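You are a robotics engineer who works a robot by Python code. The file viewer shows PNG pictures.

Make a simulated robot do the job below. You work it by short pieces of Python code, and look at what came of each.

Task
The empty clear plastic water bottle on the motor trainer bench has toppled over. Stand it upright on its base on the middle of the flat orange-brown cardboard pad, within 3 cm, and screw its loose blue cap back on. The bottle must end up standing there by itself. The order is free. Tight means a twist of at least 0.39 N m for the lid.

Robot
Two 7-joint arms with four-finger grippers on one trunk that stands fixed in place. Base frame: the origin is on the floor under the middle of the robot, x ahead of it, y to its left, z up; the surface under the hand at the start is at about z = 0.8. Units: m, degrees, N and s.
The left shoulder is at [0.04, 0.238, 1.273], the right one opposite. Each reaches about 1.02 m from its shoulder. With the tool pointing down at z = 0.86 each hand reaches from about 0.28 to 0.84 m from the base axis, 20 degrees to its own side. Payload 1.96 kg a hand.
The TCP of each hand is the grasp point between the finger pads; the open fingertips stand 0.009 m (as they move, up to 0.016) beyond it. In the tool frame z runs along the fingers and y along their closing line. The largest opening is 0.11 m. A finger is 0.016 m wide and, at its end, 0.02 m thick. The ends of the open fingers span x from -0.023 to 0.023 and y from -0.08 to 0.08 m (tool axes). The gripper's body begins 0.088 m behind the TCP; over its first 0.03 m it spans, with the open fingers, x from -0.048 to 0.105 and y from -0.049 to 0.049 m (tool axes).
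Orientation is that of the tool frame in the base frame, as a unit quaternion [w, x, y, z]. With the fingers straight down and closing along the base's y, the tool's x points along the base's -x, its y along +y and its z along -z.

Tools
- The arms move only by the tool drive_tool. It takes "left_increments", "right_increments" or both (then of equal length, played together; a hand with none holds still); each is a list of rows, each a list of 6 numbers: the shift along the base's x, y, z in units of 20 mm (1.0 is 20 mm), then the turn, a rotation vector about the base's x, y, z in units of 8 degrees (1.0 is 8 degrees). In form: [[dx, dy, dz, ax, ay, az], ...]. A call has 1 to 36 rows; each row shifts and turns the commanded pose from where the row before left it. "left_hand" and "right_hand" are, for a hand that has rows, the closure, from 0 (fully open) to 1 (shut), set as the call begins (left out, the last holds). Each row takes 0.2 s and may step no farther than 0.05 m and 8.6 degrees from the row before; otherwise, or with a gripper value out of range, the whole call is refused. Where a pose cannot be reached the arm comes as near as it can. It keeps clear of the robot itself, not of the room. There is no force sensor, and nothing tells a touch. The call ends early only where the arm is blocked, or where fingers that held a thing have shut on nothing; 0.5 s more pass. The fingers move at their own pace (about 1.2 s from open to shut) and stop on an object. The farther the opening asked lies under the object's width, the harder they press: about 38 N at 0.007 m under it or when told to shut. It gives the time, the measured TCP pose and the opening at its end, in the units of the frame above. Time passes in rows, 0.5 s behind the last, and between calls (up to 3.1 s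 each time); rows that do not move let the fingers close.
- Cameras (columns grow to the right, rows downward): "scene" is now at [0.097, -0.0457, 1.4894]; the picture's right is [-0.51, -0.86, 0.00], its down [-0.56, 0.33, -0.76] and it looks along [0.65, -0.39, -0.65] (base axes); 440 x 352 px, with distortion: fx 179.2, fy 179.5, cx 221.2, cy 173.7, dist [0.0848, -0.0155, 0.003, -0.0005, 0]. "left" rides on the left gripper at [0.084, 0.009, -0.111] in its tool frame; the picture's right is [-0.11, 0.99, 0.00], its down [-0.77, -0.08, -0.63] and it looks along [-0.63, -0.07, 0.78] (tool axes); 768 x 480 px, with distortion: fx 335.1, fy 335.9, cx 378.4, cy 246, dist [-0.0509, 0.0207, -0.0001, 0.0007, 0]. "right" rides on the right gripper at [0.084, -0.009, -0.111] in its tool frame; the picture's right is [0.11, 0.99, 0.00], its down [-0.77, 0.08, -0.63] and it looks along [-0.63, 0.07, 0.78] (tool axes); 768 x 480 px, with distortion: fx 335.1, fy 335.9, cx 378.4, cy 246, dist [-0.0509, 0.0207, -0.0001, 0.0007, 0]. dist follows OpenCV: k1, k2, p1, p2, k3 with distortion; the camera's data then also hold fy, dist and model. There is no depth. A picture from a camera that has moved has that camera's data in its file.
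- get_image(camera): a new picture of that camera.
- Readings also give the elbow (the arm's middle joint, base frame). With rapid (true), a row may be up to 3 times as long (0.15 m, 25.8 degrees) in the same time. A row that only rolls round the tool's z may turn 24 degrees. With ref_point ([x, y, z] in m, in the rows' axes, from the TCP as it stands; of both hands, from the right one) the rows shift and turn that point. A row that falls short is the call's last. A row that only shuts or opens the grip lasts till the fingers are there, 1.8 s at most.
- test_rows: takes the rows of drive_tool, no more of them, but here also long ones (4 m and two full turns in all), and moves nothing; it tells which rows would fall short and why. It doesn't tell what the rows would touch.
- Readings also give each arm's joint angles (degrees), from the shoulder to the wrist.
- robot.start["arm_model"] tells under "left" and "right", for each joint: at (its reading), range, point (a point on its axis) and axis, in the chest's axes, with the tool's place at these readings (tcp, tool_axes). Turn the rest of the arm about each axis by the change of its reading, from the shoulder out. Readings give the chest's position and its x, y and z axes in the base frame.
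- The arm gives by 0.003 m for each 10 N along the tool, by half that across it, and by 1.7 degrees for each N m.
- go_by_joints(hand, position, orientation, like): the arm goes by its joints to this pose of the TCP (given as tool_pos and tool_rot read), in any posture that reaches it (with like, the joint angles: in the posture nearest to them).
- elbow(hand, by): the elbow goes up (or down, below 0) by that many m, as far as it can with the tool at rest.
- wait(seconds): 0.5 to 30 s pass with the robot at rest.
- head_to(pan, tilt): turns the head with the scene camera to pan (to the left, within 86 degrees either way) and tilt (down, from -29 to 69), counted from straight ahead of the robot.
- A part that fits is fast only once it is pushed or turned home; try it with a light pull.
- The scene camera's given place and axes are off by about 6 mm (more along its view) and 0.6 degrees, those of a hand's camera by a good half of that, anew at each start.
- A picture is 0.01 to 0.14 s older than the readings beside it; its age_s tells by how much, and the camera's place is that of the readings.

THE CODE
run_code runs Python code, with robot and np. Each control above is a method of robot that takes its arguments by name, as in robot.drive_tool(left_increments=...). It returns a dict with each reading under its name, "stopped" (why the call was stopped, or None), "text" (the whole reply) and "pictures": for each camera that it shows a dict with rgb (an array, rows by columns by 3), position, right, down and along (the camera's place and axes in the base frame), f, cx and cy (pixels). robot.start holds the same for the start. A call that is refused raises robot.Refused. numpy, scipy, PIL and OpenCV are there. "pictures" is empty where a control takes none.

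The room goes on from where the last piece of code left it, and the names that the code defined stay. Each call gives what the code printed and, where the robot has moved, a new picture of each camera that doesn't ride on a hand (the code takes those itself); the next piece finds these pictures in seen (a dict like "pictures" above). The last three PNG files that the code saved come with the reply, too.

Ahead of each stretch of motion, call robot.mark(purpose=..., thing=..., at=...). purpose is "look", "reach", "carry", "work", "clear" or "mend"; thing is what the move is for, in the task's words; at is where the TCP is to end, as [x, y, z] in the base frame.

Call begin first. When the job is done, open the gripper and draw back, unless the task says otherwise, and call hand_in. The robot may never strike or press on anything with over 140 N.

Request:
begin()

```text
The code runs in /workdir/runs/start0.
t: 0.0
left_tool_pos: [0.4905, 0.6174, 1.2764]
left_tool_rot: [0.0, 0.0, 1.0, 0.001]
left_opening: 0.11
left_joint angles: [108.4, 1.9, 77.9, 83.8, 26.3, 128.9, 44.0]
left_elbow: [0.4574, 0.2831, 1.4189]
right_tool_pos: [0.471, -0.5365, 1.241]
right_tool_rot: [0.0, 0.226, 0.974, 0.0]
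right_opening: 0.1098
right_joint angles: [95.9, -6.3, 66.5, 100.2, 19.7, 147.3, 49.3]
right_elbow: [0.4823, -0.2206, 1.3316]
chest position: [0.0002, -0.001, 1.2735]
chest axes: [[1.0, 0.0, 0.0], [0.0, 1.0, 0.0], [0.0, 0.0, 1.0]]
head pan, tilt: [-30.7, 40.6]
at 0 s; pictures: scene
```

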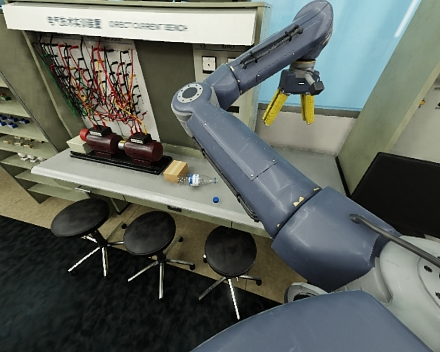

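```python
from PIL import Image
import cv2, json
print(robot.start.keys())
print(robot.start['arm_model'])
def save(p,name,scale=1,crop=None):
    im=p['rgb'] if isinstance(p,dict) else p
    if crop: im=im[crop[1]:crop[3],crop[0]:crop[2]]
    if scale!=1: im=cv2.resize(im,None,fx=scale,fy=scale,interpolation=cv2.INTER_CUBIC)
    Image.fromarray(im).save(name)
s0=robot.start['pictures']['scene']
print({k:v for k,v in s0.items() if k!='rgb'})
r=robot.get_image(camera='right'); r0=r['pictures']['right']
l0=robot.get_image(camera='left')['pictures']['left']
print({k:v for k,v in r0.items() if k!='rgb'})
save(s0,'s.png',6,(130,130,290,240)); save(r0,'r.png'); save(l0,'l.png')
```

```text
dict_keys(['stopped', 'text', 't', 'left_tool_pos', 'left_tool_rot', 'left_opening', 'left_joint angles', 'left_elbow', 'right_tool_pos', 'right_tool_rot', 'right_opening', 'right_joint angles', 'right_elbow', 'chest position', 'chest axes', 'head pan, tilt', 'pictures', 'arm_model'])
{'left': {'at': [108.39, 1.92, 77.88, 83.81, 26.26, 128.9, 44.02], 'range': [[-66.0, 170.0], [-23.0, 147.0], [-147.0, 147.0], [2.0, 144.0], [-164.0, 164.0], [-164.0, 164.0], [-172.0, 172.0]], 'point': [[0.04, 0.1611, 0.0], [0.04, 0.2383, 0.0], [0.1659, 0.2428, 0.0419], [0.4565, 0.2855, 0.1458], [0.4886, 0.3902, 0.1799], [0.4899, 0.618, 0.2317], [0.4899, 0.6181, 0.1767]], 'axis': [[0.0, -1.0, 0.0], [-0.3156, 0.0, 0.9489], [-0.9484, -0.0335, -0.3154], [-0.3018, -0.2098, 0.93], [-0.0055, -0.9751, -0.2218], [-0.6024, -0.6231, 0.4989], [-0.0009, -0.0012, 1.0]], 'slides': [False, False, False, False, False, False, False], 'tcp': [0.4901, 0.6183, 0.0038], 'tool_axes': [[-1.0, 0.0003, -0.0009], [0.0003, 1.0, 0.0012], [0.0009, 0.0012, -1.0]]}, 'right': {'at': [95.86, -6.26, 66.55, 100.23, 19.71, 147.29, 49.33], 'range':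 [[-66.0, 170.0], [-23.0, 147.0], [-147.0, 147.0], [2.0, 144.0], [-164.0, 164.0], [-164.0, 164.0], [-172.0, 172.0]], 'point': [[0.04, -0.1611, 0.0], [0.04, -0.2383, 0.0], [0.1713, -0.2238, 0.0135], [0.4795, -0.2203, 0.0583], [0.4991, -0.3228, 0.1059], [0.4716, -0.537, 0.1951], [0.4717, -0.537, 0.1401]], 'axis': [[0.0, -1.0, 0.0], [0.102, 0.0, -0.9948], [0.9889, 0.109, 0.1014], [0.1367, -0.3956, -0.9082], [-0.1177, -0.9168, 0.3817], [0.3399, -0.797, -0.4992], [0.0004, -0.0011, -1.0]], 'slides': [False, False, False, False, False, False, False], 'tcp': [0.4717, -0.5372, -0.0328], 'tool_axes': [[-0.897, 0.442, -0.0008], [0.442, 0.897, -0.0008], [0.0004, -0.0011, -1.0]]}}
{'position': array([ 0.097 , -0.0457,  1.4894]), 'right': array([-0.5099, -0.8602,  0.    ]), 'down': array([-0.5603,  0.3321, -0.7588]), 'along': array([ 0.6528, -0.3869, -0.6513]), 'f': 179.2, 'cx': 221.2, 'cy': 173.7, 'fy': 179.5, 'dist': array([ 0.0848, -0.0155,  0.003 , -0.0005,  0.    ]), 'model': 'radial', 'age_s': 0.048}
{'position': array([ 0.3919, -0.5077,  1.351 ]), 'right': array([ 0.3429,  0.9394, -0.0014]), 'down': array([ 0.7305, -0.2658,  0.6291]), 'along': array([ 0.5906, -0.2167, -0.7773]), 'f': 335.1, 'cx': 378.4, 'cy': 246.0, 'fy': 335.9, 'dist': array([-0.0509,  0.0207, -0.0001,  0.0007,  0.    ]), 'model': 'radial', 'age_s': 0.052}
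at 0 s; pictures: s.png, r.png, l.png
```

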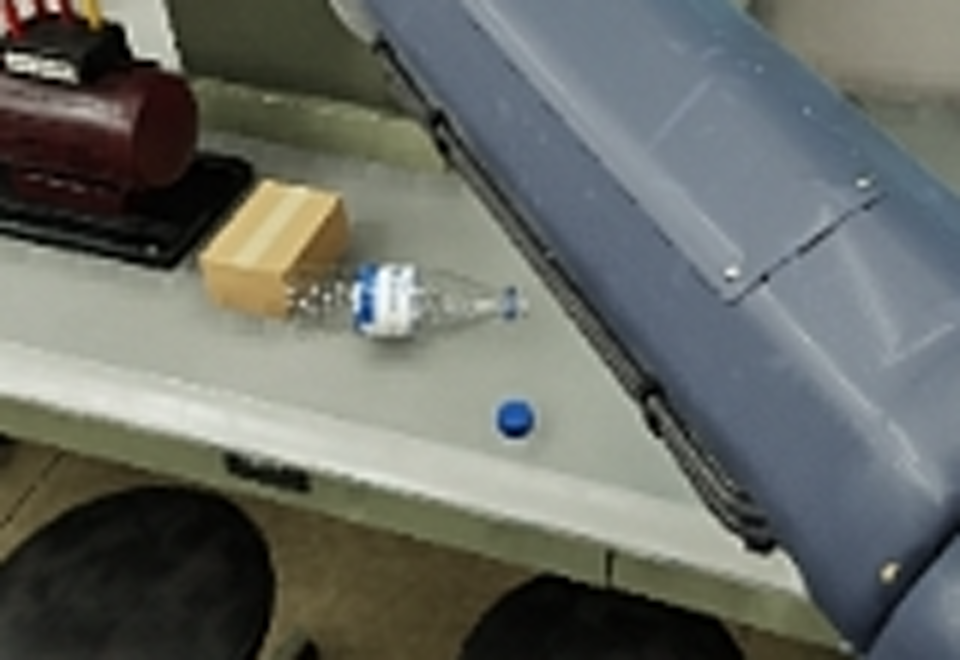

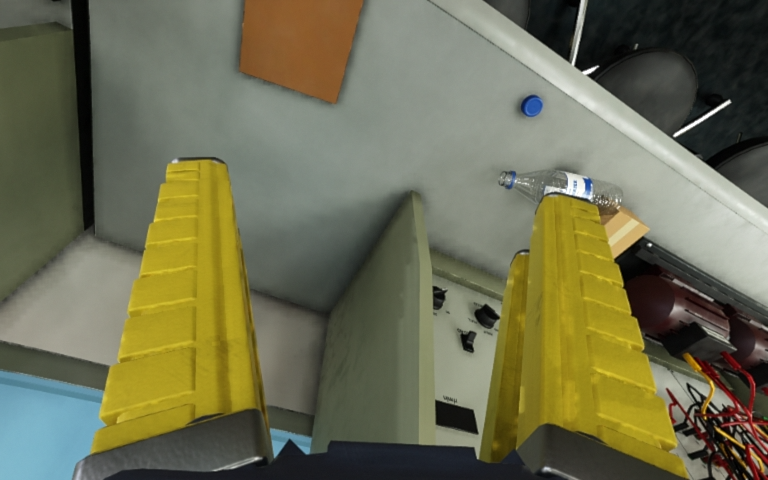

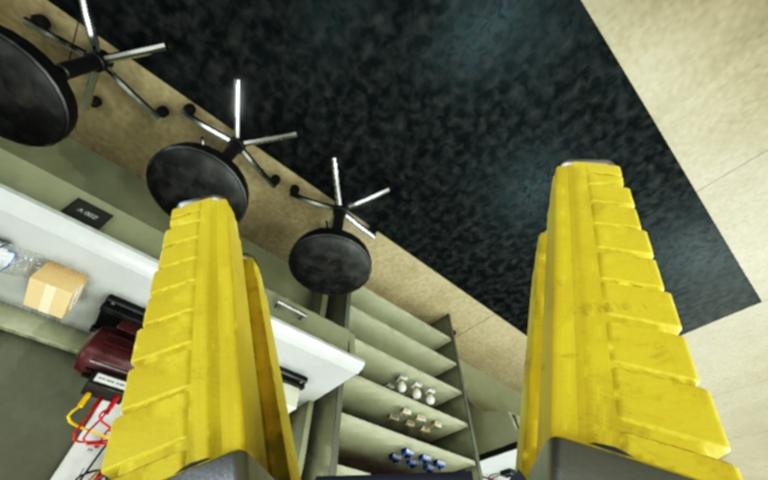

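```python
from scipy.spatial.transform import Rotation as Rot
np.set_printoptions(precision=4,suppress=True)
def K(p): return np.array([[p['f'],0,p['cx']],[0,p['fy'],p['cy']],[0,0,1.]])
def Rc(p):
    R=np.array([p['right'],p['down'],p['along']]).T
    u,s,v=np.linalg.svd(R); return u@v
def ray(p,uv):
    n=cv2.undistortPointsIter(np.array([[uv]],float),K(p),np.array(p['dist'],float),None,None,(3,100,1e-9))[0,0]
    d=Rc(p)@np.array([n[0],n[1],1]); return d/np.linalg.norm(d)
def onz(p,uv,z):
    d=ray(p,uv); o=np.array(p['position']); return o+d*(z-o[2])/d[2]
def proj(p,X):
    X=np.atleast_2d(np.array(X,float)); Y=(X-p['position'])@Rc(p)
    return cv2.projectPoints(Y,np.zeros(3),np.zeros(3),K(p),np.array(p['dist'],float))[0][:,0]
def tri(*obs):
    A=np.zeros((3,3));b=np.zeros(3)
    for p,uv in obs:
        d=ray(p,uv);M=np.eye(3)-np.outer(d,d);A+=M;b+=M@p['position']
    X=np.linalg.solve(A,b)
    return X,[proj(p,X)[0]-uv for p,uv in obs]
def S(u,v): return (130+(u+.5)/6-.5,130+(v+.5)/6-.5)
print('cap',tri((s0,S(515,417)),(r0,(532,105))))
print('neck ring',tri((s0,S(510,302)),(r0,(511,180))))
print('label',tri((s0,S(388,301)),(r0,(578,188))))
for n,uv in dict(p1=(240,70),p2=(335,103),p3=(363,0),p4=(245,0),cap=(532,105),div=(414,193),div2=(328,313),e1=(430,0),e2=(768,220)).items(): print(n,onz(r0,uv,0.8))
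save(r0,'r.png',5,(480,80,680,270)); save(l0,'l.png',5,(0,200,150,350));save(s0,'s.png',3)
```

```text
cap (array([ 0.6267, -0.3299,  0.8019]), [array([0.688 , 0.6306]), array([1.837 , 2.2799])])
neck ring (array([ 0.7349, -0.3835,  0.8236]), [array([0.2757, 0.3096]), array([0.7538, 1.0464])])
label (array([ 0.7737, -0.2807,  0.8447]), [array([0.0067, 0.0091]), array([0.0196, 0.0291])])
p1 [ 0.4194 -0.7408  0.8   ]
p2 [ 0.5138 -0.6263  0.8   ]
p3 [ 0.404  -0.5352  0.8   ]
p4 [ 0.3481 -0.6847  0.8   ]
cap [ 0.6229 -0.3318  0.8   ]
div [ 0.7134 -0.5547  0.8   ]
div2 [ 0.9715 -0.8561  0.8   ]
e1 [ 0.4348 -0.4504  0.8   ]
e2 [1.0184 0.109  0.8   ]
at 0 s; pictures: r.png, l.png, s.png
```

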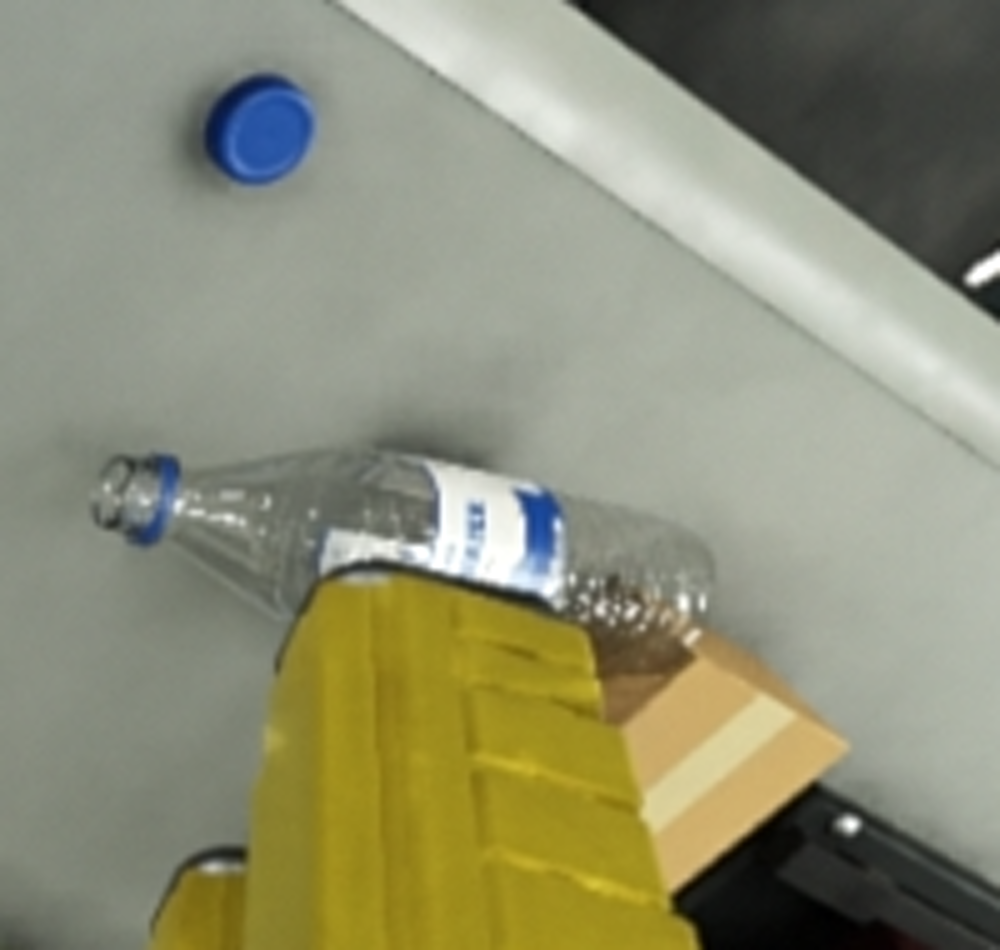

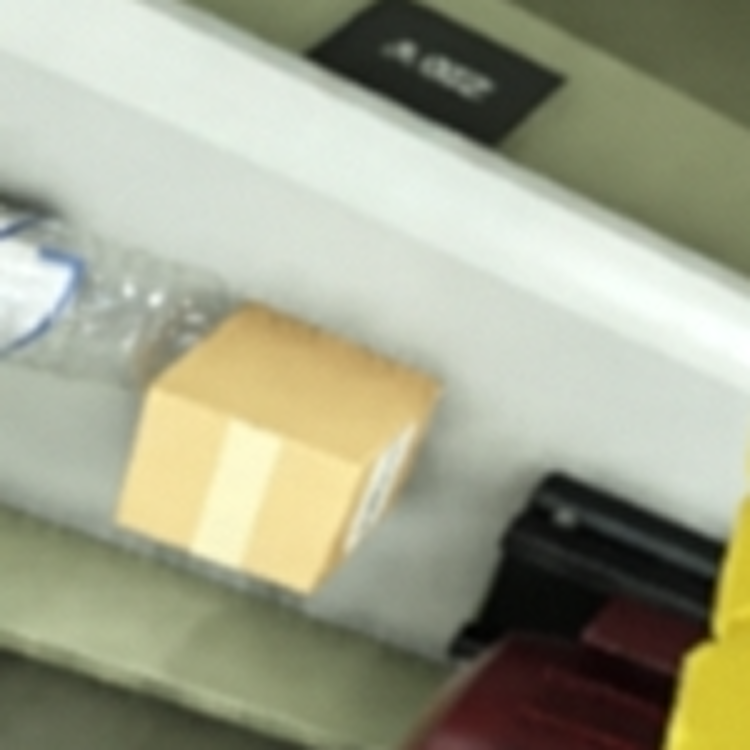

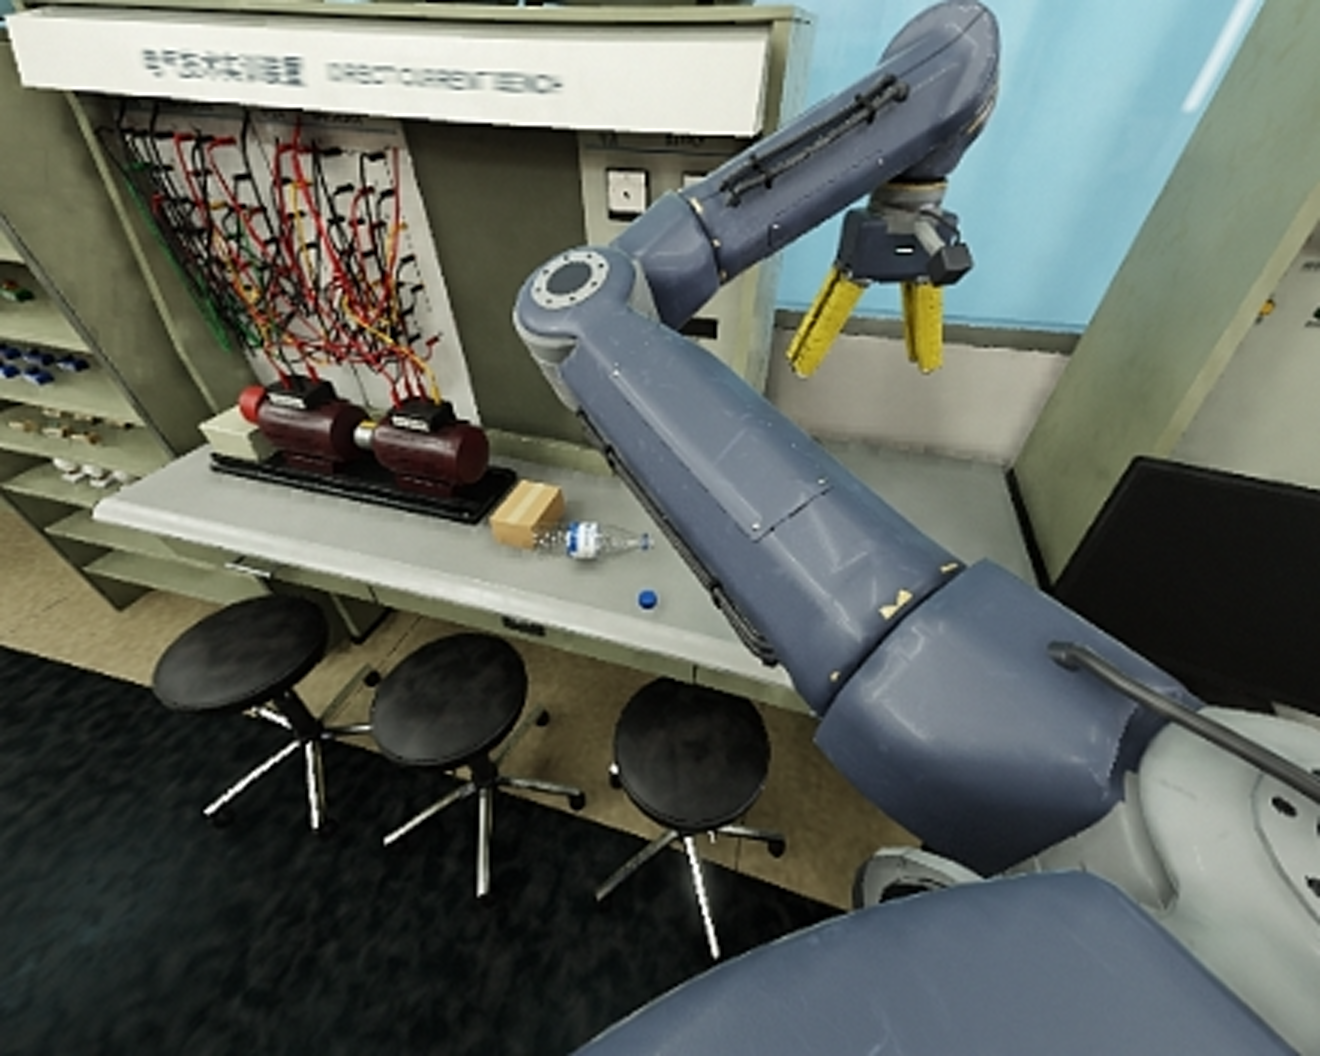

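```python
AM=robot.start['arm_model']; CH=np.array(robot.start['chest position'])
def fk(h,q,pts=False):
    m=AM[h]; R=np.eye(3); t=np.zeros(3); P=[]
    for i in range(7):
        a=np.array(m['axis'][i]);a/=np.linalg.norm(a);p=np.array(m['point'][i])
        P.append(R@p+t+CH)
        Ri=Rot.from_rotvec(a*np.radians(q[i]-m['at'][i])).as_matrix()
        t=t+R@(p-Ri@p); R=R@Ri
    T=np.array(m['tool_axes']).T
    X=R@np.array(m['tcp'])+t+CH
    return (X,R@T,np.array(P)) if pts else (X,R@T)
def q2R(q): return Rot.from_quat([q[1],q[2],q[3],q[0]]).as_matrix()
def R2q(R):
    q=Rot.from_matrix(R).as_quat(); return [q[3],q[0],q[1],q[2]]
st=robot.start
print(fk('right',st['right_joint angles'],True), q2R(st['right_tool_rot']))
def R5(u,v): return (480+(u+.5)/5-.5,80+(v+.5)/5-.5)
def L5(u,v): return ((u+.5)/5-.5,200+(v+.5)/5-.5)
print('box top corners')
print(tri((r0,R5(850,745)),(l0,L5(362,466)),(s0,S(200,260))))
print(tri((r0,R5(697,655)),(l0,L5(152,388)),(s0,S(283,279))))
print(tri((l0,L5(118,522)),(s0,S(342,195))))
print(tri((l0,L5(310,593)),(s0,S(268,180))))
print('box bottom',tri((l0,L5(250,302)),(s0,S(288,320))),tri((l0,L5(443,385)),(s0,S(212,303))))
for z in (0.82,0.825,0.83): print(z,onz(r0,R5(105,490),z),onz(r0,R5(160,500),z),onz(r0,R5(700,600),z))
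def frame(z,x):
    z=np.array(z,float);z/=np.linalg.norm(z);x=np.array(x,float);x-=z*(x@z);x/=np.linalg.norm(x)
    return np.array([x,np.cross(z,x),z]).T
def row(p0,R0,p1,R1):
    return list(np.r_[(np.array(p1)-p0)/0.02,np.degrees(Rot.from_matrix(R1@R0.T).as_rotvec())/8])
pR=np.array(st['right_tool_pos']);RR=q2R(st['right_tool_rot'])
Rg=frame([0,0,-1],[-0.35,-0.94,0])
t=robot.test_rows(right_increments=[row(pR,RR,[0.74,-0.29,0.95],Rg),row(np.array([0.74,-0.29,0.95]),Rg,[0.77,-0.29,0.825],Rg)])
print(t)
```

```text
(array([ 0.4722, -0.538 ,  1.2413]), array([[-0.8976,  0.4407,  0.001 ],
       [ 0.4407,  0.8976, -0.002 ],
       [-0.0017, -0.0014, -1.    ]]), array([[ 0.0402, -0.1621,  1.2735],
       [ 0.0402, -0.2393,  1.2735],
       [ 0.1715, -0.2247,  1.2871],
       [ 0.4796, -0.221 ,  1.3321],
       [ 0.4993, -0.3234,  1.3798],
       [ 0.472 , -0.5375,  1.4692],
       [ 0.4721, -0.5376,  1.4142]])) [[-0.8978  0.4404  0.    ]
 [ 0.4404  0.8978  0.    ]
 [ 0.      0.     -1.    ]]
box top corners
(array([ 0.8985, -0.1564,  0.8567]), [array([ 0.5752, -1.121 ]), array([0.6335, 0.4822]), array([ 0.337 , -0.2194])])
(array([ 0.8373, -0.2129,  0.8567]), [array([ 1.5378, -0.6626]), array([ 1.4905, -0.5116]), array([ 0.6028, -0.5083])])
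(array([ 0.9175, -0.2987,  0.861 ]), [array([-0.0725,  0.2038]), array([0.0161, 0.0837])])
(array([ 0.9798, -0.2468,  0.859 ]), [array([-0.0517,  0.1588]), array([0.0138, 0.0665])])
box bottom (array([ 0.8323, -0.2048,  0.8087]), [array([-0.1901,  0.6911]), array([0.0492, 0.3004])]) (array([ 0.8971, -0.1542,  0.8033]), [array([-0.1015,  0.3896]), array([0.0302, 0.1723])])
0.82 [ 0.7237 -0.4006  0.82  ] [ 0.7342 -0.3826  0.82  ] [ 0.8448 -0.1948  0.82  ]
0.825 [ 0.7206 -0.4016  0.825 ] [ 0.731  -0.3838  0.825 ] [ 0.8405 -0.1977  0.825 ]
0.83 [ 0.7174 -0.4026  0.83  ] [ 0.7278 -0.3849  0.83  ] [ 0.8363 -0.2006  0.83  ]
{'stopped': None, 'text': 'every row is in reach', 'every row is in reach': '', 'pictures': {}}
at 0 s; pictures: scene
```

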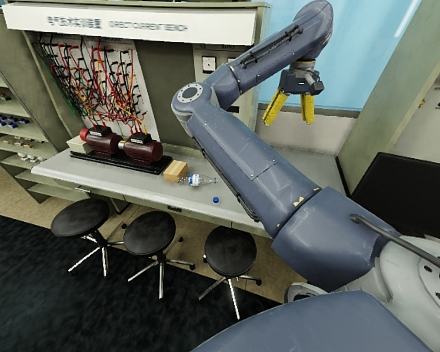

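```python
from scipy.optimize import least_squares
def ik(h,p,R,q0,w=0.002):
    rg=np.array(AM[h]['range']); q0=np.clip(np.array(q0,float),rg[:,0]+1.1,rg[:,1]-1.1)
    def f(q):
        X,Q=fk(h,q); return np.r_[(X-p)*1000,np.degrees(Rot.from_matrix(Q@R.T).as_rotvec())*3,w*(q-q0)]
    s=least_squares(f,q0,bounds=(rg[:,0]+1,rg[:,1]-1)); return s.x,np.linalg.norm(s.fun[:6])
def follow(h,q,poses,n=10):
    p0,R0=fk(h,q)
    for p1,R1 in poses:
        rv=Rot.from_matrix(R1@R0.T).as_rotvec(); em=0
        for s in np.linspace(0,1,n+1)[1:]:
            q,e=ik(h,p0+(np.array(p1)-p0)*s,Rot.from_rotvec(rv*s).as_matrix()@R0,q); em=max(e,em)
        print(h,np.round(p1,3),q.round(0),'err',round(em,1),'elbow',fk(h,q,True)[2][3].round(2))
        p0,R0=np.array(p1),R1
    return q
def S3(u,v): return ((u+.5)/3-.5,(v+.5)/3-.5)
e=np.array([0.72,0.69,0]);e/=np.linalg.norm(e);nb=np.array([-e[1],e[0],0]);D=np.array([0.715,-0.555,0.8])
for uv in [(757,135),(768,30),(808,20),(770,330),(765,395),(790,130)]:
    d=ray(s0,S3(*uv));o=s0['position'];X=o+d*((D-o)@e)/(d@e);print(uv,X,(X-D)@nb)
ax=np.array([0.40,0.916,0])
Rg=frame([0,0,-1],ax)
def hz(a,xz=-1): return frame([np.cos(np.radians(a)),np.sin(np.radians(a)),0],[0,0,xz])
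q=follow('right',st['right_joint angles'],[([0.75,-0.31,0.97],Rg),([0.76,-0.31,0.825],Rg),([0.74,-0.32,0.93],Rg),([0.56,-0.2,1.0],hz(55))])
ql=follow('left',st['left_joint angles'],[([0.50,-0.1,0.94],hz(-60)),([0.56,-0.2,0.94],hz(-60))])
def dn(a): return frame([0,0,-1],[np.cos(np.radians(a)),np.sin(np.radians(a)),0])
q=follow('right',q,[([0.5,-0.3,1.0],hz(55)),([0.627,-0.33,0.9],dn(150)),([0.627,-0.33,0.8],dn(250)),([0.62,-0.33,1.1],dn(280)),([0.56,-0.2,1.1],dn(300))])
```

```text
(757, 135) [ 0.6416 -0.4784  1.4194] 0.10606734405431344
(768, 30) [ 0.645  -0.4819  1.4944] 0.10120058172985077
(808, 20) [ 0.9327 -0.7821  1.5066] -0.31458967230232265
(770, 330) [ 0.9961 -0.8483  1.0311] -0.40621607191338444
(765, 395) [ 1.0812 -0.9372  0.8143] -0.5293026103258872
(790, 130) [ 0.8946 -0.7424  1.3889] -0.25960223253014436
right [ 0.75 -0.31  0.97] [ 63. -12.  43.  69.  64. 163. 171.] err 64.0 elbow [ 0.44 -0.17  1.1 ]
right [ 0.76  -0.31   0.825] [ 53.  -7.  38.  65.  80. 163. 171.] err 120.6 elbow [ 0.41 -0.21  1.03]
right [ 0.74 -0.32  0.93] [ 59. -11.  42.  70.  68. 163. 171.] err 114.8 elbow [ 0.43 -0.18  1.07]
right [ 0.56 -0.2   1.  ] [ 30. -22.  54. 114. 163. 163.  38.] err 47.6 elbow [ 0.27 -0.1   0.92]
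left [ 0.5  -0.1   0.94] [ 76. -22. 146.  69.  56. 163. -54.] err 150.6 elbow [0.44 0.09 1.14]
left [ 0.56 -0.2   0.94] [ 49. -21. 146.   3. 117. 106.   0.] err 151.8 elbow [0.34 0.1  0.98]
right [ 0.5 -0.3  1. ] [ 28. -18.  61. 123. 163. 163.  41.] err 57.1 elbow [ 0.25 -0.13  0.9 ]
right [ 0.627 -0.33   0.9  ] [ 46. -15.  36.  89.  68. 162.  98.] err 27.0 elbow [ 0.37 -0.15  0.99]
right [ 0.627 -0.33   0.8  ] [ 37. -10.  31.  81.  99. 141.  26.] err 0.0 elbow [ 0.33 -0.18  0.94]
right [ 0.62 -0.33  1.1 ] [ 75. -22.  56.  89.  32. 163. -53.] err 22.0 elbow [ 0.45 -0.1   1.18]
right [ 0.56 -0.2   1.1 ] [129. -22. 146. 101.  37.  77. -12.] err 103.1 elbow [ 0.38 -0.09  1.52]
at 0 s; pictures: none, as the robot has not moved
```

```python
def U(v): v=np.array(v,float); return v/np.linalg.norm(v)
def rv(a,deg): return Rot.from_rotvec(U(a)*np.radians(deg)).as_matrix()
def sp1(k,p,q):
    p=p-k*(k@p);q=q-k*(k@q);return np.degrees(np.arctan2(k@np.cross(p,q),p@q))
def three(a,b,c,R):
    t=R@c; out=[]
    A=a@c-(a@b)*(b@c);B=a@np.cross(b,c);C=a@t-(a@b)*(b@c);r=np.hypot(A,B)
    if abs(C)>r: return out
    for s in (1,-1):
        t2=np.degrees(np.arctan2(B,A)+s*np.arccos(C/r)); t1=sp1(a,rv(b,t2)@c,t)
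        M=(rv(a,t1)@rv(b,t2)).T@R; v=np.cross(c,b); out.append((t1,t2,sp1(c,v,M@v)))
    return out
def wrap(x): return (np.array(x)+180)%360-180
def allik(h,p,R,step=5):
    m=AM[h];A=[U(a) for a in m['axis']];P=np.array(m['point']);T=np.array(m['tool_axes']).T;at=np.array(m['at']);rg=np.array(m['range'])
    Rt=R@T.T; W=np.array(p)-CH+Rt@(P[5]-m['tcp'])-P[1]; d=np.linalg.norm(W)
    j4=np.linspace(2,144,143); Ws=Rot.from_rotvec(np.outer(np.radians(j4-at[3]),A[3])).apply(P[5]-P[3])+P[3]-P[1]; ds=np.linalg.norm(Ws,axis=1)
    i=ds.argmax()
    if d>ds[i] or d<ds[-1]: return []
    q4=np.interp(-d,-ds[i:],j4[i:]); R4=rv(A[3],q4-at[3]); W0=R4@(P[5]-P[3])+P[3]-P[1]
    F0=frame(W0,P[3]-P[1]); out=[]
    for sw in range(-180,180,step):
        Rs=rv(W,sw)@frame(W,[0,0,-1])@F0.T
        for s in three(A[0],A[1],A[2],Rs):
            qs=wrap(np.array(s)+at[:3])
            if np.any(qs<rg[:3,0]) or np.any(qs>rg[:3,1]): continue
            for w in three(A[4],A[5],A[6],(Rs@R4).T@Rt):
                q=np.r_[qs,q4,wrap(np.array(w)+at[4:])]
                mg=min((q-rg[:,0]).min(),(rg[:,1]-q).min())
                if mg>0: out.append((sw,q,mg,Rs@(P[3]-P[1])+P[1]+CH))
    return out
def show(h,p,R,step=20,name=''):
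    print(name,h,p)
    for sg in (1,-1):
        for sw,q,mg,el in allik(h,p,R,step):
            if q[5]*sg>0: print('  ',sw,q.round(0),round(mg),el.round(2))
show('right',pR,RR,name='start')
show('right',[0.76,-0.31,0.825],dn(66),name='opt2')
show('right',[0.76,-0.31,0.825],dn(246),name='opt1')
show('left',st['left_tool_pos'],q2R(st['left_tool_rot']),name='start')
show('left',[0.56,-0.2,0.94],hz(-60),name='cam below')
show('left',[0.56,-0.2,0.94],hz(-60,1),name='cam above')
```

```text
101.  -75. -113.  -28.] 13 [ 0.45 -0.19  1.44]
   120 [126.  -9. 104. 101. -96. -93. -30.] 14 [ 0.4  -0.2   1.52]
   140 [ 138.   -4.  120.  101. -117.  -77.  -24.] 19 [ 0.35 -0.24  1.59]
   160 [ 149.    4.  135.  101. -139.  -65.  -11.] 12 [ 0.29 -0.3   1.64]
opt2 right [0.76, -0.31, 0.825]
   -140 [  88.   18. -141.   43.  -66.   65.  -70.] 6 [ 0.47 -0.35  1.23]
   -120 [  82.   22. -121.   43.  -90.   74.  -68.] 26 [ 0.46 -0.38  1.2 ]
   -100 [  76.   24.  -99.   43. -112.   84.  -70.] 41 [ 0.44 -0.39  1.17]
   -80 [  69.   24.  -77.   43. -134.   94.  -75.] 30 [ 0.43 -0.39  1.13]
   -60 [  63.   21.  -56.   43. -157.  104.  -83.] 7 [ 0.42 -0.37  1.09]
   -20 [  55.   11.  -16.   43.  159.  118. -103.] 5 [ 0.41 -0.31  1.05]
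   0 [  54.    5.    3.   43.  139.  120. -113.] 25 [ 0.42 -0.28  1.04]
   20 [  56.   -2.   22.   43.  121.  118. -120.] 21 [ 0.42 -0.24  1.05]
   40 [  59.   -7.   41.   43.  105.  112. -124.] 16 [ 0.43 -0.21  1.07]
   60 [  64.  -11.   61.   43.   91.  104. -125.] 12 [ 0.44 -0.18  1.09]
   80 [  70.  -13.   81.   43.   78.   94. -124.] 10 [ 0.45 -0.17  1.13]
   100 [  77.  -13.  102.   43.   64.   84. -121.] 10 [ 0.47 -0.17  1.17]
   120 [  83.  -11.  122.   43.   49.   74. -116.] 12 [ 0.47 -0.19  1.2 ]
   140 [  88.   -6.  142.   43.   31.   65. -108.] 5 [ 0.48 -0.21  1.23]
   -140 [  88.   18. -141.   43.  149.  -65.  145.] 6 [ 0.47 -0.35  1.23]
   -120 [  82.   22. -121.   43.  131.  -74.  153.] 19 [ 0.46 -0.38  1.2 ]
   -100 [ 76.  24. -99.  43. 116. -84. 158.] 14 [ 0.44 -0.39  1.17]
   -80 [ 69.  24. -77.  43. 102. -94. 161.] 11 [ 0.43 -0.39  1.13]
   -60 [  63.   21.  -56.   43.   89. -104.  162.] 10 [ 0.42 -0.37  1.09]
   -40 [  58.   17.  -35.   43.   75. -112.  161.] 11 [ 0.42 -0.35  1.07]
   -20 [  55.   11.  -16.   43.   59. -118.  156.] 16 [ 0.41 -0.31  1.05]
   0 [  54.    5.    3.   43.   41. -120.  149.] 23 [ 0.42 -0.28  1.04]
   20 [  56.   -2.   22.   43.   21. -118.  140.] 21 [ 0.42 -0.24  1.05]
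   40 [  59.   -7.   41.   43.   -1. -112.  130.] 16 [ 0.43 -0.21  1.07]
   60 [  64.  -11.   61.   43.  -24. -104.  120.] 12 [ 0.44 -0.18  1.09]
   80 [ 70. -13.  81.  43. -46. -94. 112.] 10 [ 0.45 -0.17  1.13]
   100 [ 77. -13. 102.  43. -68. -84. 107.] 10 [ 0.47 -0.17  1.17]
   120 [ 83. -11. 122.  43. -90. -74. 105.] 12 [ 0.47 -0.19  1.2 ]
   140 [  88.   -6.  142.   43. -114.  -65.  107.] 5 [ 0.48 -0.21  1.23]
opt1 right [0.76, -0.31, 0.825]
   -140 [  88.   18. -141.   43.  -66.   65.  109.] 6 [ 0.47 -0.35  1.23]
   -120 [  82.   22. -121.   43.  -90.   74.  112.] 26 [ 0.46 -0.38  1.2 ]
   -100 [  76.   24.  -99.   43. -112.   84.  110.] 41 [ 0.44 -0.39  1.17]
   -80 [  69.   24.  -77.   43. -134.   94.  105.] 30 [ 0.43 -0.39  1.13]
   -60 [  63.   21.  -56.   43. -157.  104.   97.] 7 [ 0.42 -0.37  1.09]
   -20 [ 55.  11. -16.  43. 159. 118.  77.] 5 [ 0.42 -0.31  1.05]
   0 [ 54.   5.   3.  43. 139. 120.  67.] 25 [ 0.42 -0.28  1.04]
   20 [ 56.  -2.  22.  43. 121. 118.  60.] 21 [ 0.42 -0.24  1.05]
   40 [ 59.  -7.  41.  43. 105. 112.  56.] 16 [ 0.43 -0.21  1.07]
   60 [ 64. -11.  61.  43.  91. 104.  55.] 12 [ 0.44 -0.18  1.09]
   80 [ 70. -13.  81.  43.  78.  94.  56.] 10 [ 0.45 -0.17  1.13]
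   100 [ 77. -13. 102.  43.  64.  84.  59.] 10 [ 0.47 -0.17  1.17]
   120 [ 83. -11. 122.  43.  49.  74.  64.] 12 [ 0.47 -0.19  1.2 ]
   140 [ 88.  -6. 142.  43.  31.  65.  72.] 5 [ 0.48 -0.21  1.23]
   -140 [  88.   18. -141.   43.  149.  -65.  -35.] 6 [ 0.47 -0.35  1.23]
   -120 [  82.   22. -121.   43.  131.  -74.  -27.] 26 [ 0.46 -0.38  1.2 ]
   -100 [ 76.  24. -99.  43. 116. -84. -22.] 41 [ 0.44 -0.39  1.17]
   -80 [ 69.  24. -77.  43. 102. -94. -19.] 41 [ 0.43 -0.39  1.13]
   -60 [  63.   21.  -56.   43.   89. -104.  -18.] 41 [ 0.42 -0.37  1.09]
   -40 [  58.   17.  -35.   43.   75. -112.  -19.] 40 [ 0.42 -0.35  1.07]
   -20 [  55.   11.  -16.   43.   59. -118.  -24.] 34 [ 0.42 -0.31  1.05]
   0 [  54.    5.    3.   43.   41. -120.  -31.] 28 [ 0.42 -0.28  1.04]
   20 [  56.   -2.   22.   43.   21. -118.  -40.] 21 [ 0.42 -0.24  1.05]
   40 [  59.   -7.   41.   43.   -1. -112.  -50.] 16 [ 0.43 -0.21  1.07]
   60 [  64.  -11.   61.   43.  -24. -104.  -60.] 12 [ 0.44 -0.18  1.09]
   80 [ 70. -13.  81.  43. -46. -94. -68.] 10 [ 0.45 -0.17  1.13]
   100 [ 77. -13. 102.  43. -68. -84. -73.] 10 [ 0.47 -0.17  1.17]
   120 [ 83. -11. 122.  43. -90. -74. -75.] 12 [ 0.47 -0.19  1.2 ]
   140 [  88.   -6.  142.   43. -114.  -65.  -73.] 5 [ 0.48 -0.21  1.23]
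start left [0.4905, 0.6174, 1.2764]
   -180 [154.  20. 145.  84. -21.  75. 119.] 2 [0.24 0.41 1.63]
   -160 [146.  12. 131.  84.  -2.  78. 102.] 16 [0.3  0.35 1.62]
   -140 [136.   5. 116.  84.  13.  87.  85.] 28 [0.36 0.31 1.58]
   -120 [125.   2. 100.  84.  23. 101.  68.] 25 [0.41 0.28 1.52]
   -100 [113.   1.  84.  84.  27. 120.  52.] 24 [0.45 0.28 1.45]
   -80 [102.   4.  69.  84.  22. 145.  31.] 19 [0.47 0.3  1.37]
   80 [ -49.  108.   71.   84. -138.  145.  134.] 17 [0.17 0.65 1.37]
   80 [ 131.   72. -109.   84. -138.  145.  134.] 19 [0.17 0.65 1.37]
   100 [ -24.  115.   32.   84. -109.  120.  146.] 26 [0.15 0.63 1.45]
   120 [-16. 126.   9.  84. -86. 101. 149.] 21 [0.15 0.59 1.52]
   140 [-16. 138.  -8.  84. -64.  87. 144.] 9 [0.16 0.54 1.58]
   -180 [ 154.   20.  145.   84. -159.  -75.  -19.] 2 [0.24 0.41 1.63]
   -160 [ 146.   12.  131.   84. -138.  -78.  -34.] 16 [0.3  0.35 1.62]
   -140 [ 136.    5.  116.   84. -116.  -87.  -44.] 28 [0.36 0.31 1.58]
   -120 [ 125.    2.  100.   84.  -94. -101.  -49.] 25 [0.41 0.28 1.52]
   -100 [ 113.    1.   84.   84.  -72. -120.  -47.] 24 [0.45 0.28 1.45]
   -80 [ 102.    4.   69.   84.  -42. -145.  -34.] 19 [0.47 0.3  1.37]
   80 [ -49.  108.   71.   84.  158. -145.   69.] 6 [0.17 0.65 1.37]
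   80 [ 131.   72. -109.   84.  158. -145.   69.] 6 [0.17 0.65 1.37]
   100 [ -24.  115.   32.   84.  153. -120.   48.] 11 [0.15 0.63 1.45]
   120 [ -16.  126.    9.   84.  157. -101.   32.] 7 [0.15 0.59 1.52]
cam below left [0.56, -0.2, 0.94]
   -20 [   7.  -19.  -16.   97. -139.   57.   99.] 4 [0.12 0.08 0.86]
   0 [  12.   -7.  -30.   97. -132.   41.  116.] 16 [0.16 0.17 0.85]
   20 [  20.    3.  -45.   97. -134.   25.  141.] 26 [0.21 0.24 0.86]
   60 [ 43.  16. -79.  97. 132.  19. -97.] 32 [0.34 0.33 0.96]
   80 [ 57.  16. -98.  97. 114.  34. -73.] 39 [0.4  0.33 1.03]
   100 [  69.   12. -117.   97.  109.   50.  -63.] 30 [0.45 0.3  1.11]
   120 [  80.    4. -133.   97.  107.   67.  -56.] 14 [0.47 0.25 1.18]
   -20 [  7. -19. -16.  97.  72. -57. -51.] 4 [0.12 0.08 0.86]
   0 [ 12.  -7. -30.  97.  69. -41. -42.] 16 [0.16 0.17 0.85]
   20 [ 20.   3. -45.  97.  58. -25. -27.] 26 [0.21 0.24 0.86]
   40 [ 30.  11. -61.  97.  19. -13.  20.] 34 [0.28 0.3  0.9 ]
   60 [ 43.  16. -79.  97. -38. -19.  93.] 39 [0.34 0.33 0.96]
   80 [ 57.  16. -98.  97. -49. -34. 124.] 39 [0.4  0.33 1.03]
   100 [  69.   12. -117.   97.  -45.  -50.  144.] 28 [0.45 0.3  1.11]
   120 [  80.    4. -133.   97.  -36.  -67.  161.] 11 [0.47 0.25 1.18]
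cam above left [0.56, -0.2, 0.94]
   -20 [   7.  -19.  -16.   97. -139.   57.  -81.] 4 [0.12 0.08 0.86]
   0 [  12.   -7.  -30.   97. -132.   41.  -64.] 16 [0.16 0.17 0.85]
   20 [  20.    3.  -45.   97. -134.   25.  -39.] 26 [0.21 0.24 0.86]
   60 [ 43.  16. -79.  97. 132.  19.  83.] 32 [0.34 0.33 0.96]
   80 [ 57.  16. -98.  97. 114.  34. 107.] 39 [0.4  0.33 1.03]
   100 [  69.   12. -117.   97.  109.   50.  117.] 30 [0.45 0.3  1.11]
   120 [  80.    4. -133.   97.  107.   67.  124.] 14 [0.47 0.25 1.18]
   -20 [  7. -19. -16.  97.  72. -57. 129.] 4 [0.12 0.08 0.86]
   0 [ 12.  -7. -30.  97.  69. -41. 138.] 16 [0.16 0.17 0.85]
   20 [ 20.   3. -45.  97.  58. -25. 153.] 19 [0.21 0.24 0.86]
   40 [  30.   11.  -61.   97.   19.  -13. -160.] 12 [0.28 0.3  0.9 ]
   60 [ 43.  16. -79.  97. -38. -19. -87.] 39 [0.34 0.33 0.96]
   80 [ 57.  16. -98.  97. -49. -34. -56.] 39 [0.4  0.33 1.03]
   100 [  69.   12. -117.   97.  -45.  -50.  -36.] 30 [0.45 0.3  1.11]
   120 [  80.    4. -133.   97.  -36.  -67.  -19.] 14 [0.47 0.25 1.18]
at 0 s; pictures: none, as the robot has not moved
```

```python
H=np.array([0.72,-0.22,1.02])
show('right',H,hz(15,1),name='handover')
show('left',H-[0,0,0.065],hz(-70),name='cam below')
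show('right',[0.627,-0.33,0.8],dn(330),name='cap')
def trows(p,R,poses):
    rows=[]
    for p1,R1 in poses:
        rows.append(row(np.array(p),R,p1,R1)); p,R=p1,R1
    return rows
seq=[([0.74,-0.32,0.97],dn(246)),([0.76,-0.31,0.825],dn(246)),([0.75,-0.32,0.90],dn(246)),(H,hz(15,1)),(H-0.08*hz(15,1)[:,2],hz(15,1)),([0.627,-0.33,0.9],dn(330)),([0.627,-0.33,0.8],dn(330)),([0.627,-0.33,1.1],dn(20)),(H+[0,0,0.1],dn(80))]+[(H+[0,0,0.1],dn(80-k*50)) for k in range(1,7)]
print(robot.test_rows(right_increments=trows(pR,RR,seq[:9]))['text'])
pL=np.array(st['left_tool_pos']);RL=q2R(st['left_tool_rot'])
HL=H-[0,0,0.065]
print(robot.test_rows(left_increments=trows(pL,RL,[(HL-0.14*hz(-70)[:,2],hz(-70)),(HL,hz(-70))]))['text'])
```

```text
handover right [ 0.72 -0.22  1.02]
   -120 [  87.   43. -129.  107.  120.   75.  112.] 18 [ 0.38 -0.52  1.24]
   -100 [  69.   49. -102.  107.  124.   61.  101.] 37 [ 0.33 -0.55  1.16]
   -80 [ 48.  48. -71. 107. 132.  48.  85.] 32 [ 0.29 -0.55  1.07]
   -60 [ 31.  40. -46. 107. 146.  37.  63.] 18 [ 0.24 -0.51  0.98]
   0 [  16.    1.    5.  107. -158.   45.  -39.] 6 [ 0.2  -0.25  0.86]
   20 [  19.  -12.   19.  107. -156.   57.  -63.] 8 [ 0.21 -0.16  0.87]
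   -120 [  87.   43. -129.  107.  -18.  -75.  -26.] 18 [ 0.38 -0.52  1.24]
   -100 [  69.   49. -102.  107.  -23.  -61.  -47.] 37 [ 0.33 -0.55  1.16]
   -80 [ 48.  48. -71. 107. -23. -48. -70.] 37 [ 0.29 -0.55  1.07]
   -60 [ 31.  40. -46. 107. -15. -37. -98.] 37 [ 0.24 -0.51  0.98]
   -40 [  22.   29.  -26.  107.    5.  -32. -134.] 37 [ 0.21 -0.44  0.92]
   -20 [  17.   15.  -10.  107.   28.  -35. -170.] 2 [ 0.2  -0.35  0.87]
   0 [ 16.   1.   5. 107.  45. -45. 164.] 8 [ 0.2  -0.25  0.86]
   20 [ 19. -12.  19. 107.  54. -57. 147.] 11 [ 0.21 -0.16  0.87]
cam below left [ 0.72  -0.22   0.955]
   -20 [  36.  -22.    0.   57. -130.   69.   76.] 1 [0.31 0.07 0.96]
   0 [  37.  -14.  -17.   57. -111.   56.   83.] 9 [0.32 0.12 0.95]
   20 [ 41.  -6. -35.  57. -89.  44.  86.] 17 [0.35 0.17 0.96]
   40 [ 46.  -0. -53.  57. -63.  32.  81.] 23 [0.37 0.21 0.98]
   60 [ 54.   4. -71.  57. -25.  25.  63.] 27 [0.4  0.24 1.02]
   80 [ 62.   5. -90.  57.  19.  26.  33.] 28 [0.43 0.24 1.07]
   100 [  70.    4. -109.   57.   50.   34.   13.] 27 [0.45 0.24 1.11]
   120 [  78.   -0. -127.   57.   69.   46.    3.] 20 [0.47 0.21 1.16]
   140 [  84.   -6. -145.   57.   83.   58.   -1.] 2 [0.47 0.17 1.2 ]
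   -20 [ 36. -22.   0.  57.  88. -69. -66.] 1 [0.31 0.07 0.96]
   0 [ 37. -14. -17.  57.  99. -56. -67.] 9 [0.32 0.12 0.95]
   20 [ 41.  -6. -35.  57. 113. -44. -71.] 17 [0.35 0.17 0.96]
   40 [ 46.  -0. -53.  57. 134. -32. -82.] 23 [0.37 0.21 0.98]
   80 [  62.    5.  -90.   57. -148.  -26. -134.] 16 [0.43 0.24 1.07]
   100 [  70.    4. -109.   57. -112.  -34. -150.] 22 [0.45 0.24 1.11]
   120 [  78.   -0. -127.   57.  -87.  -46. -153.] 19 [0.47 0.21 1.16]
   140 [  84.   -6. -145.   57.  -66.  -58. -149.] 2 [0.47 0.17 1.2 ]
cap right [0.627, -0.33, 0.8]
   -140 [  96.   30. -146.   81.  -82.   45.   57.] 1 [ 0.43 -0.45  1.29]
   -120 [  86.   38. -125.   81. -104.   62.   56.] 22 [ 0.4  -0.49  1.23]
   -100 [  72.   43.  -99.   81. -123.   80.   49.] 41 [ 0.37 -0.52  1.16]
   -80 [  57.   42.  -72.   81. -143.   98.   38.] 21 [ 0.34 -0.51  1.09]
   -20 [ 32.  16.  -9.  81. 142. 145. -21.] 19 [ 0.3  -0.36  0.93]
   0 [ 32.   5.   7.  81. 117. 151. -41.] 13 [ 0.3  -0.28  0.92]
   20 [ 35.  -6.  24.  81. 102. 145. -52.] 17 [ 0.32 -0.2   0.93]
   40 [ 42. -16.  42.  81.  94. 132. -56.] 7 [ 0.35 -0.14  0.97]
   120 [ 87. -21. 126.  81.  70.  62. -47.] 2 [ 0.46 -0.11  1.23]
   140 [ 95. -13. 145.  81.  59.  45. -38.] 2 [ 0.48 -0.16  1.29]
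   -140 [  96.   30. -146.   81.  121.  -45.  -99.] 1 [ 0.43 -0.45  1.29]
   -120 [  86.   38. -125.   81.  110.  -62.  -90.] 22 [ 0.4  -0.49  1.23]
   -100 [ 72.  43. -99.  81. 102. -80. -86.] 48 [ 0.37 -0.52  1.16]
   -80 [ 57.  42. -72.  81.  97. -98. -83.] 63 [ 0.34 -0.51  1.09]
   -60 [  44.   36.  -48.   81.   92. -115.  -81.] 49 [ 0.32 -0.48  1.02]
   -40 [  36.   27.  -27.   81.   86. -132.  -82.] 32 [ 0.3  -0.43  0.97]
   -20 [  32.   16.   -9.   81.   78. -145.  -85.] 19 [ 0.3  -0.36  0.93]
   0 [  32.    5.    7.   81.   63. -151.  -96.] 13 [ 0.3  -0.28  0.92]
   20 [  35.   -6.   24.   81.   38. -145. -116.] 17 [ 0.32 -0.2   0.93]
   40 [  42.  -16.   42.   81.   10. -132. -139.] 7 [ 0.35 -0.14  0.97]
   120 [ 87. -21. 126.  81. -76. -62. 167.] 2 [ 0.46 -0.11  1.23]
   140 [ 95. -13. 145.  81. -98. -45. 165.] 2 [ 0.48 -0.16  1.29]
right hand would fall short: row 6, 7, 8, 9 (row 6: joint 3, 5 at its end (1 is at the shoulder); short by 0.091 m and 60.0 degrees; another posture of the arm reaches the last pose)
left hand would fall short: row 1, 2 (row 1: the arm would meet the robot's body; short by 0.242 m and 33.0 degrees; another posture of the arm reaches the last pose)
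at 0 s; pictures: scene
```

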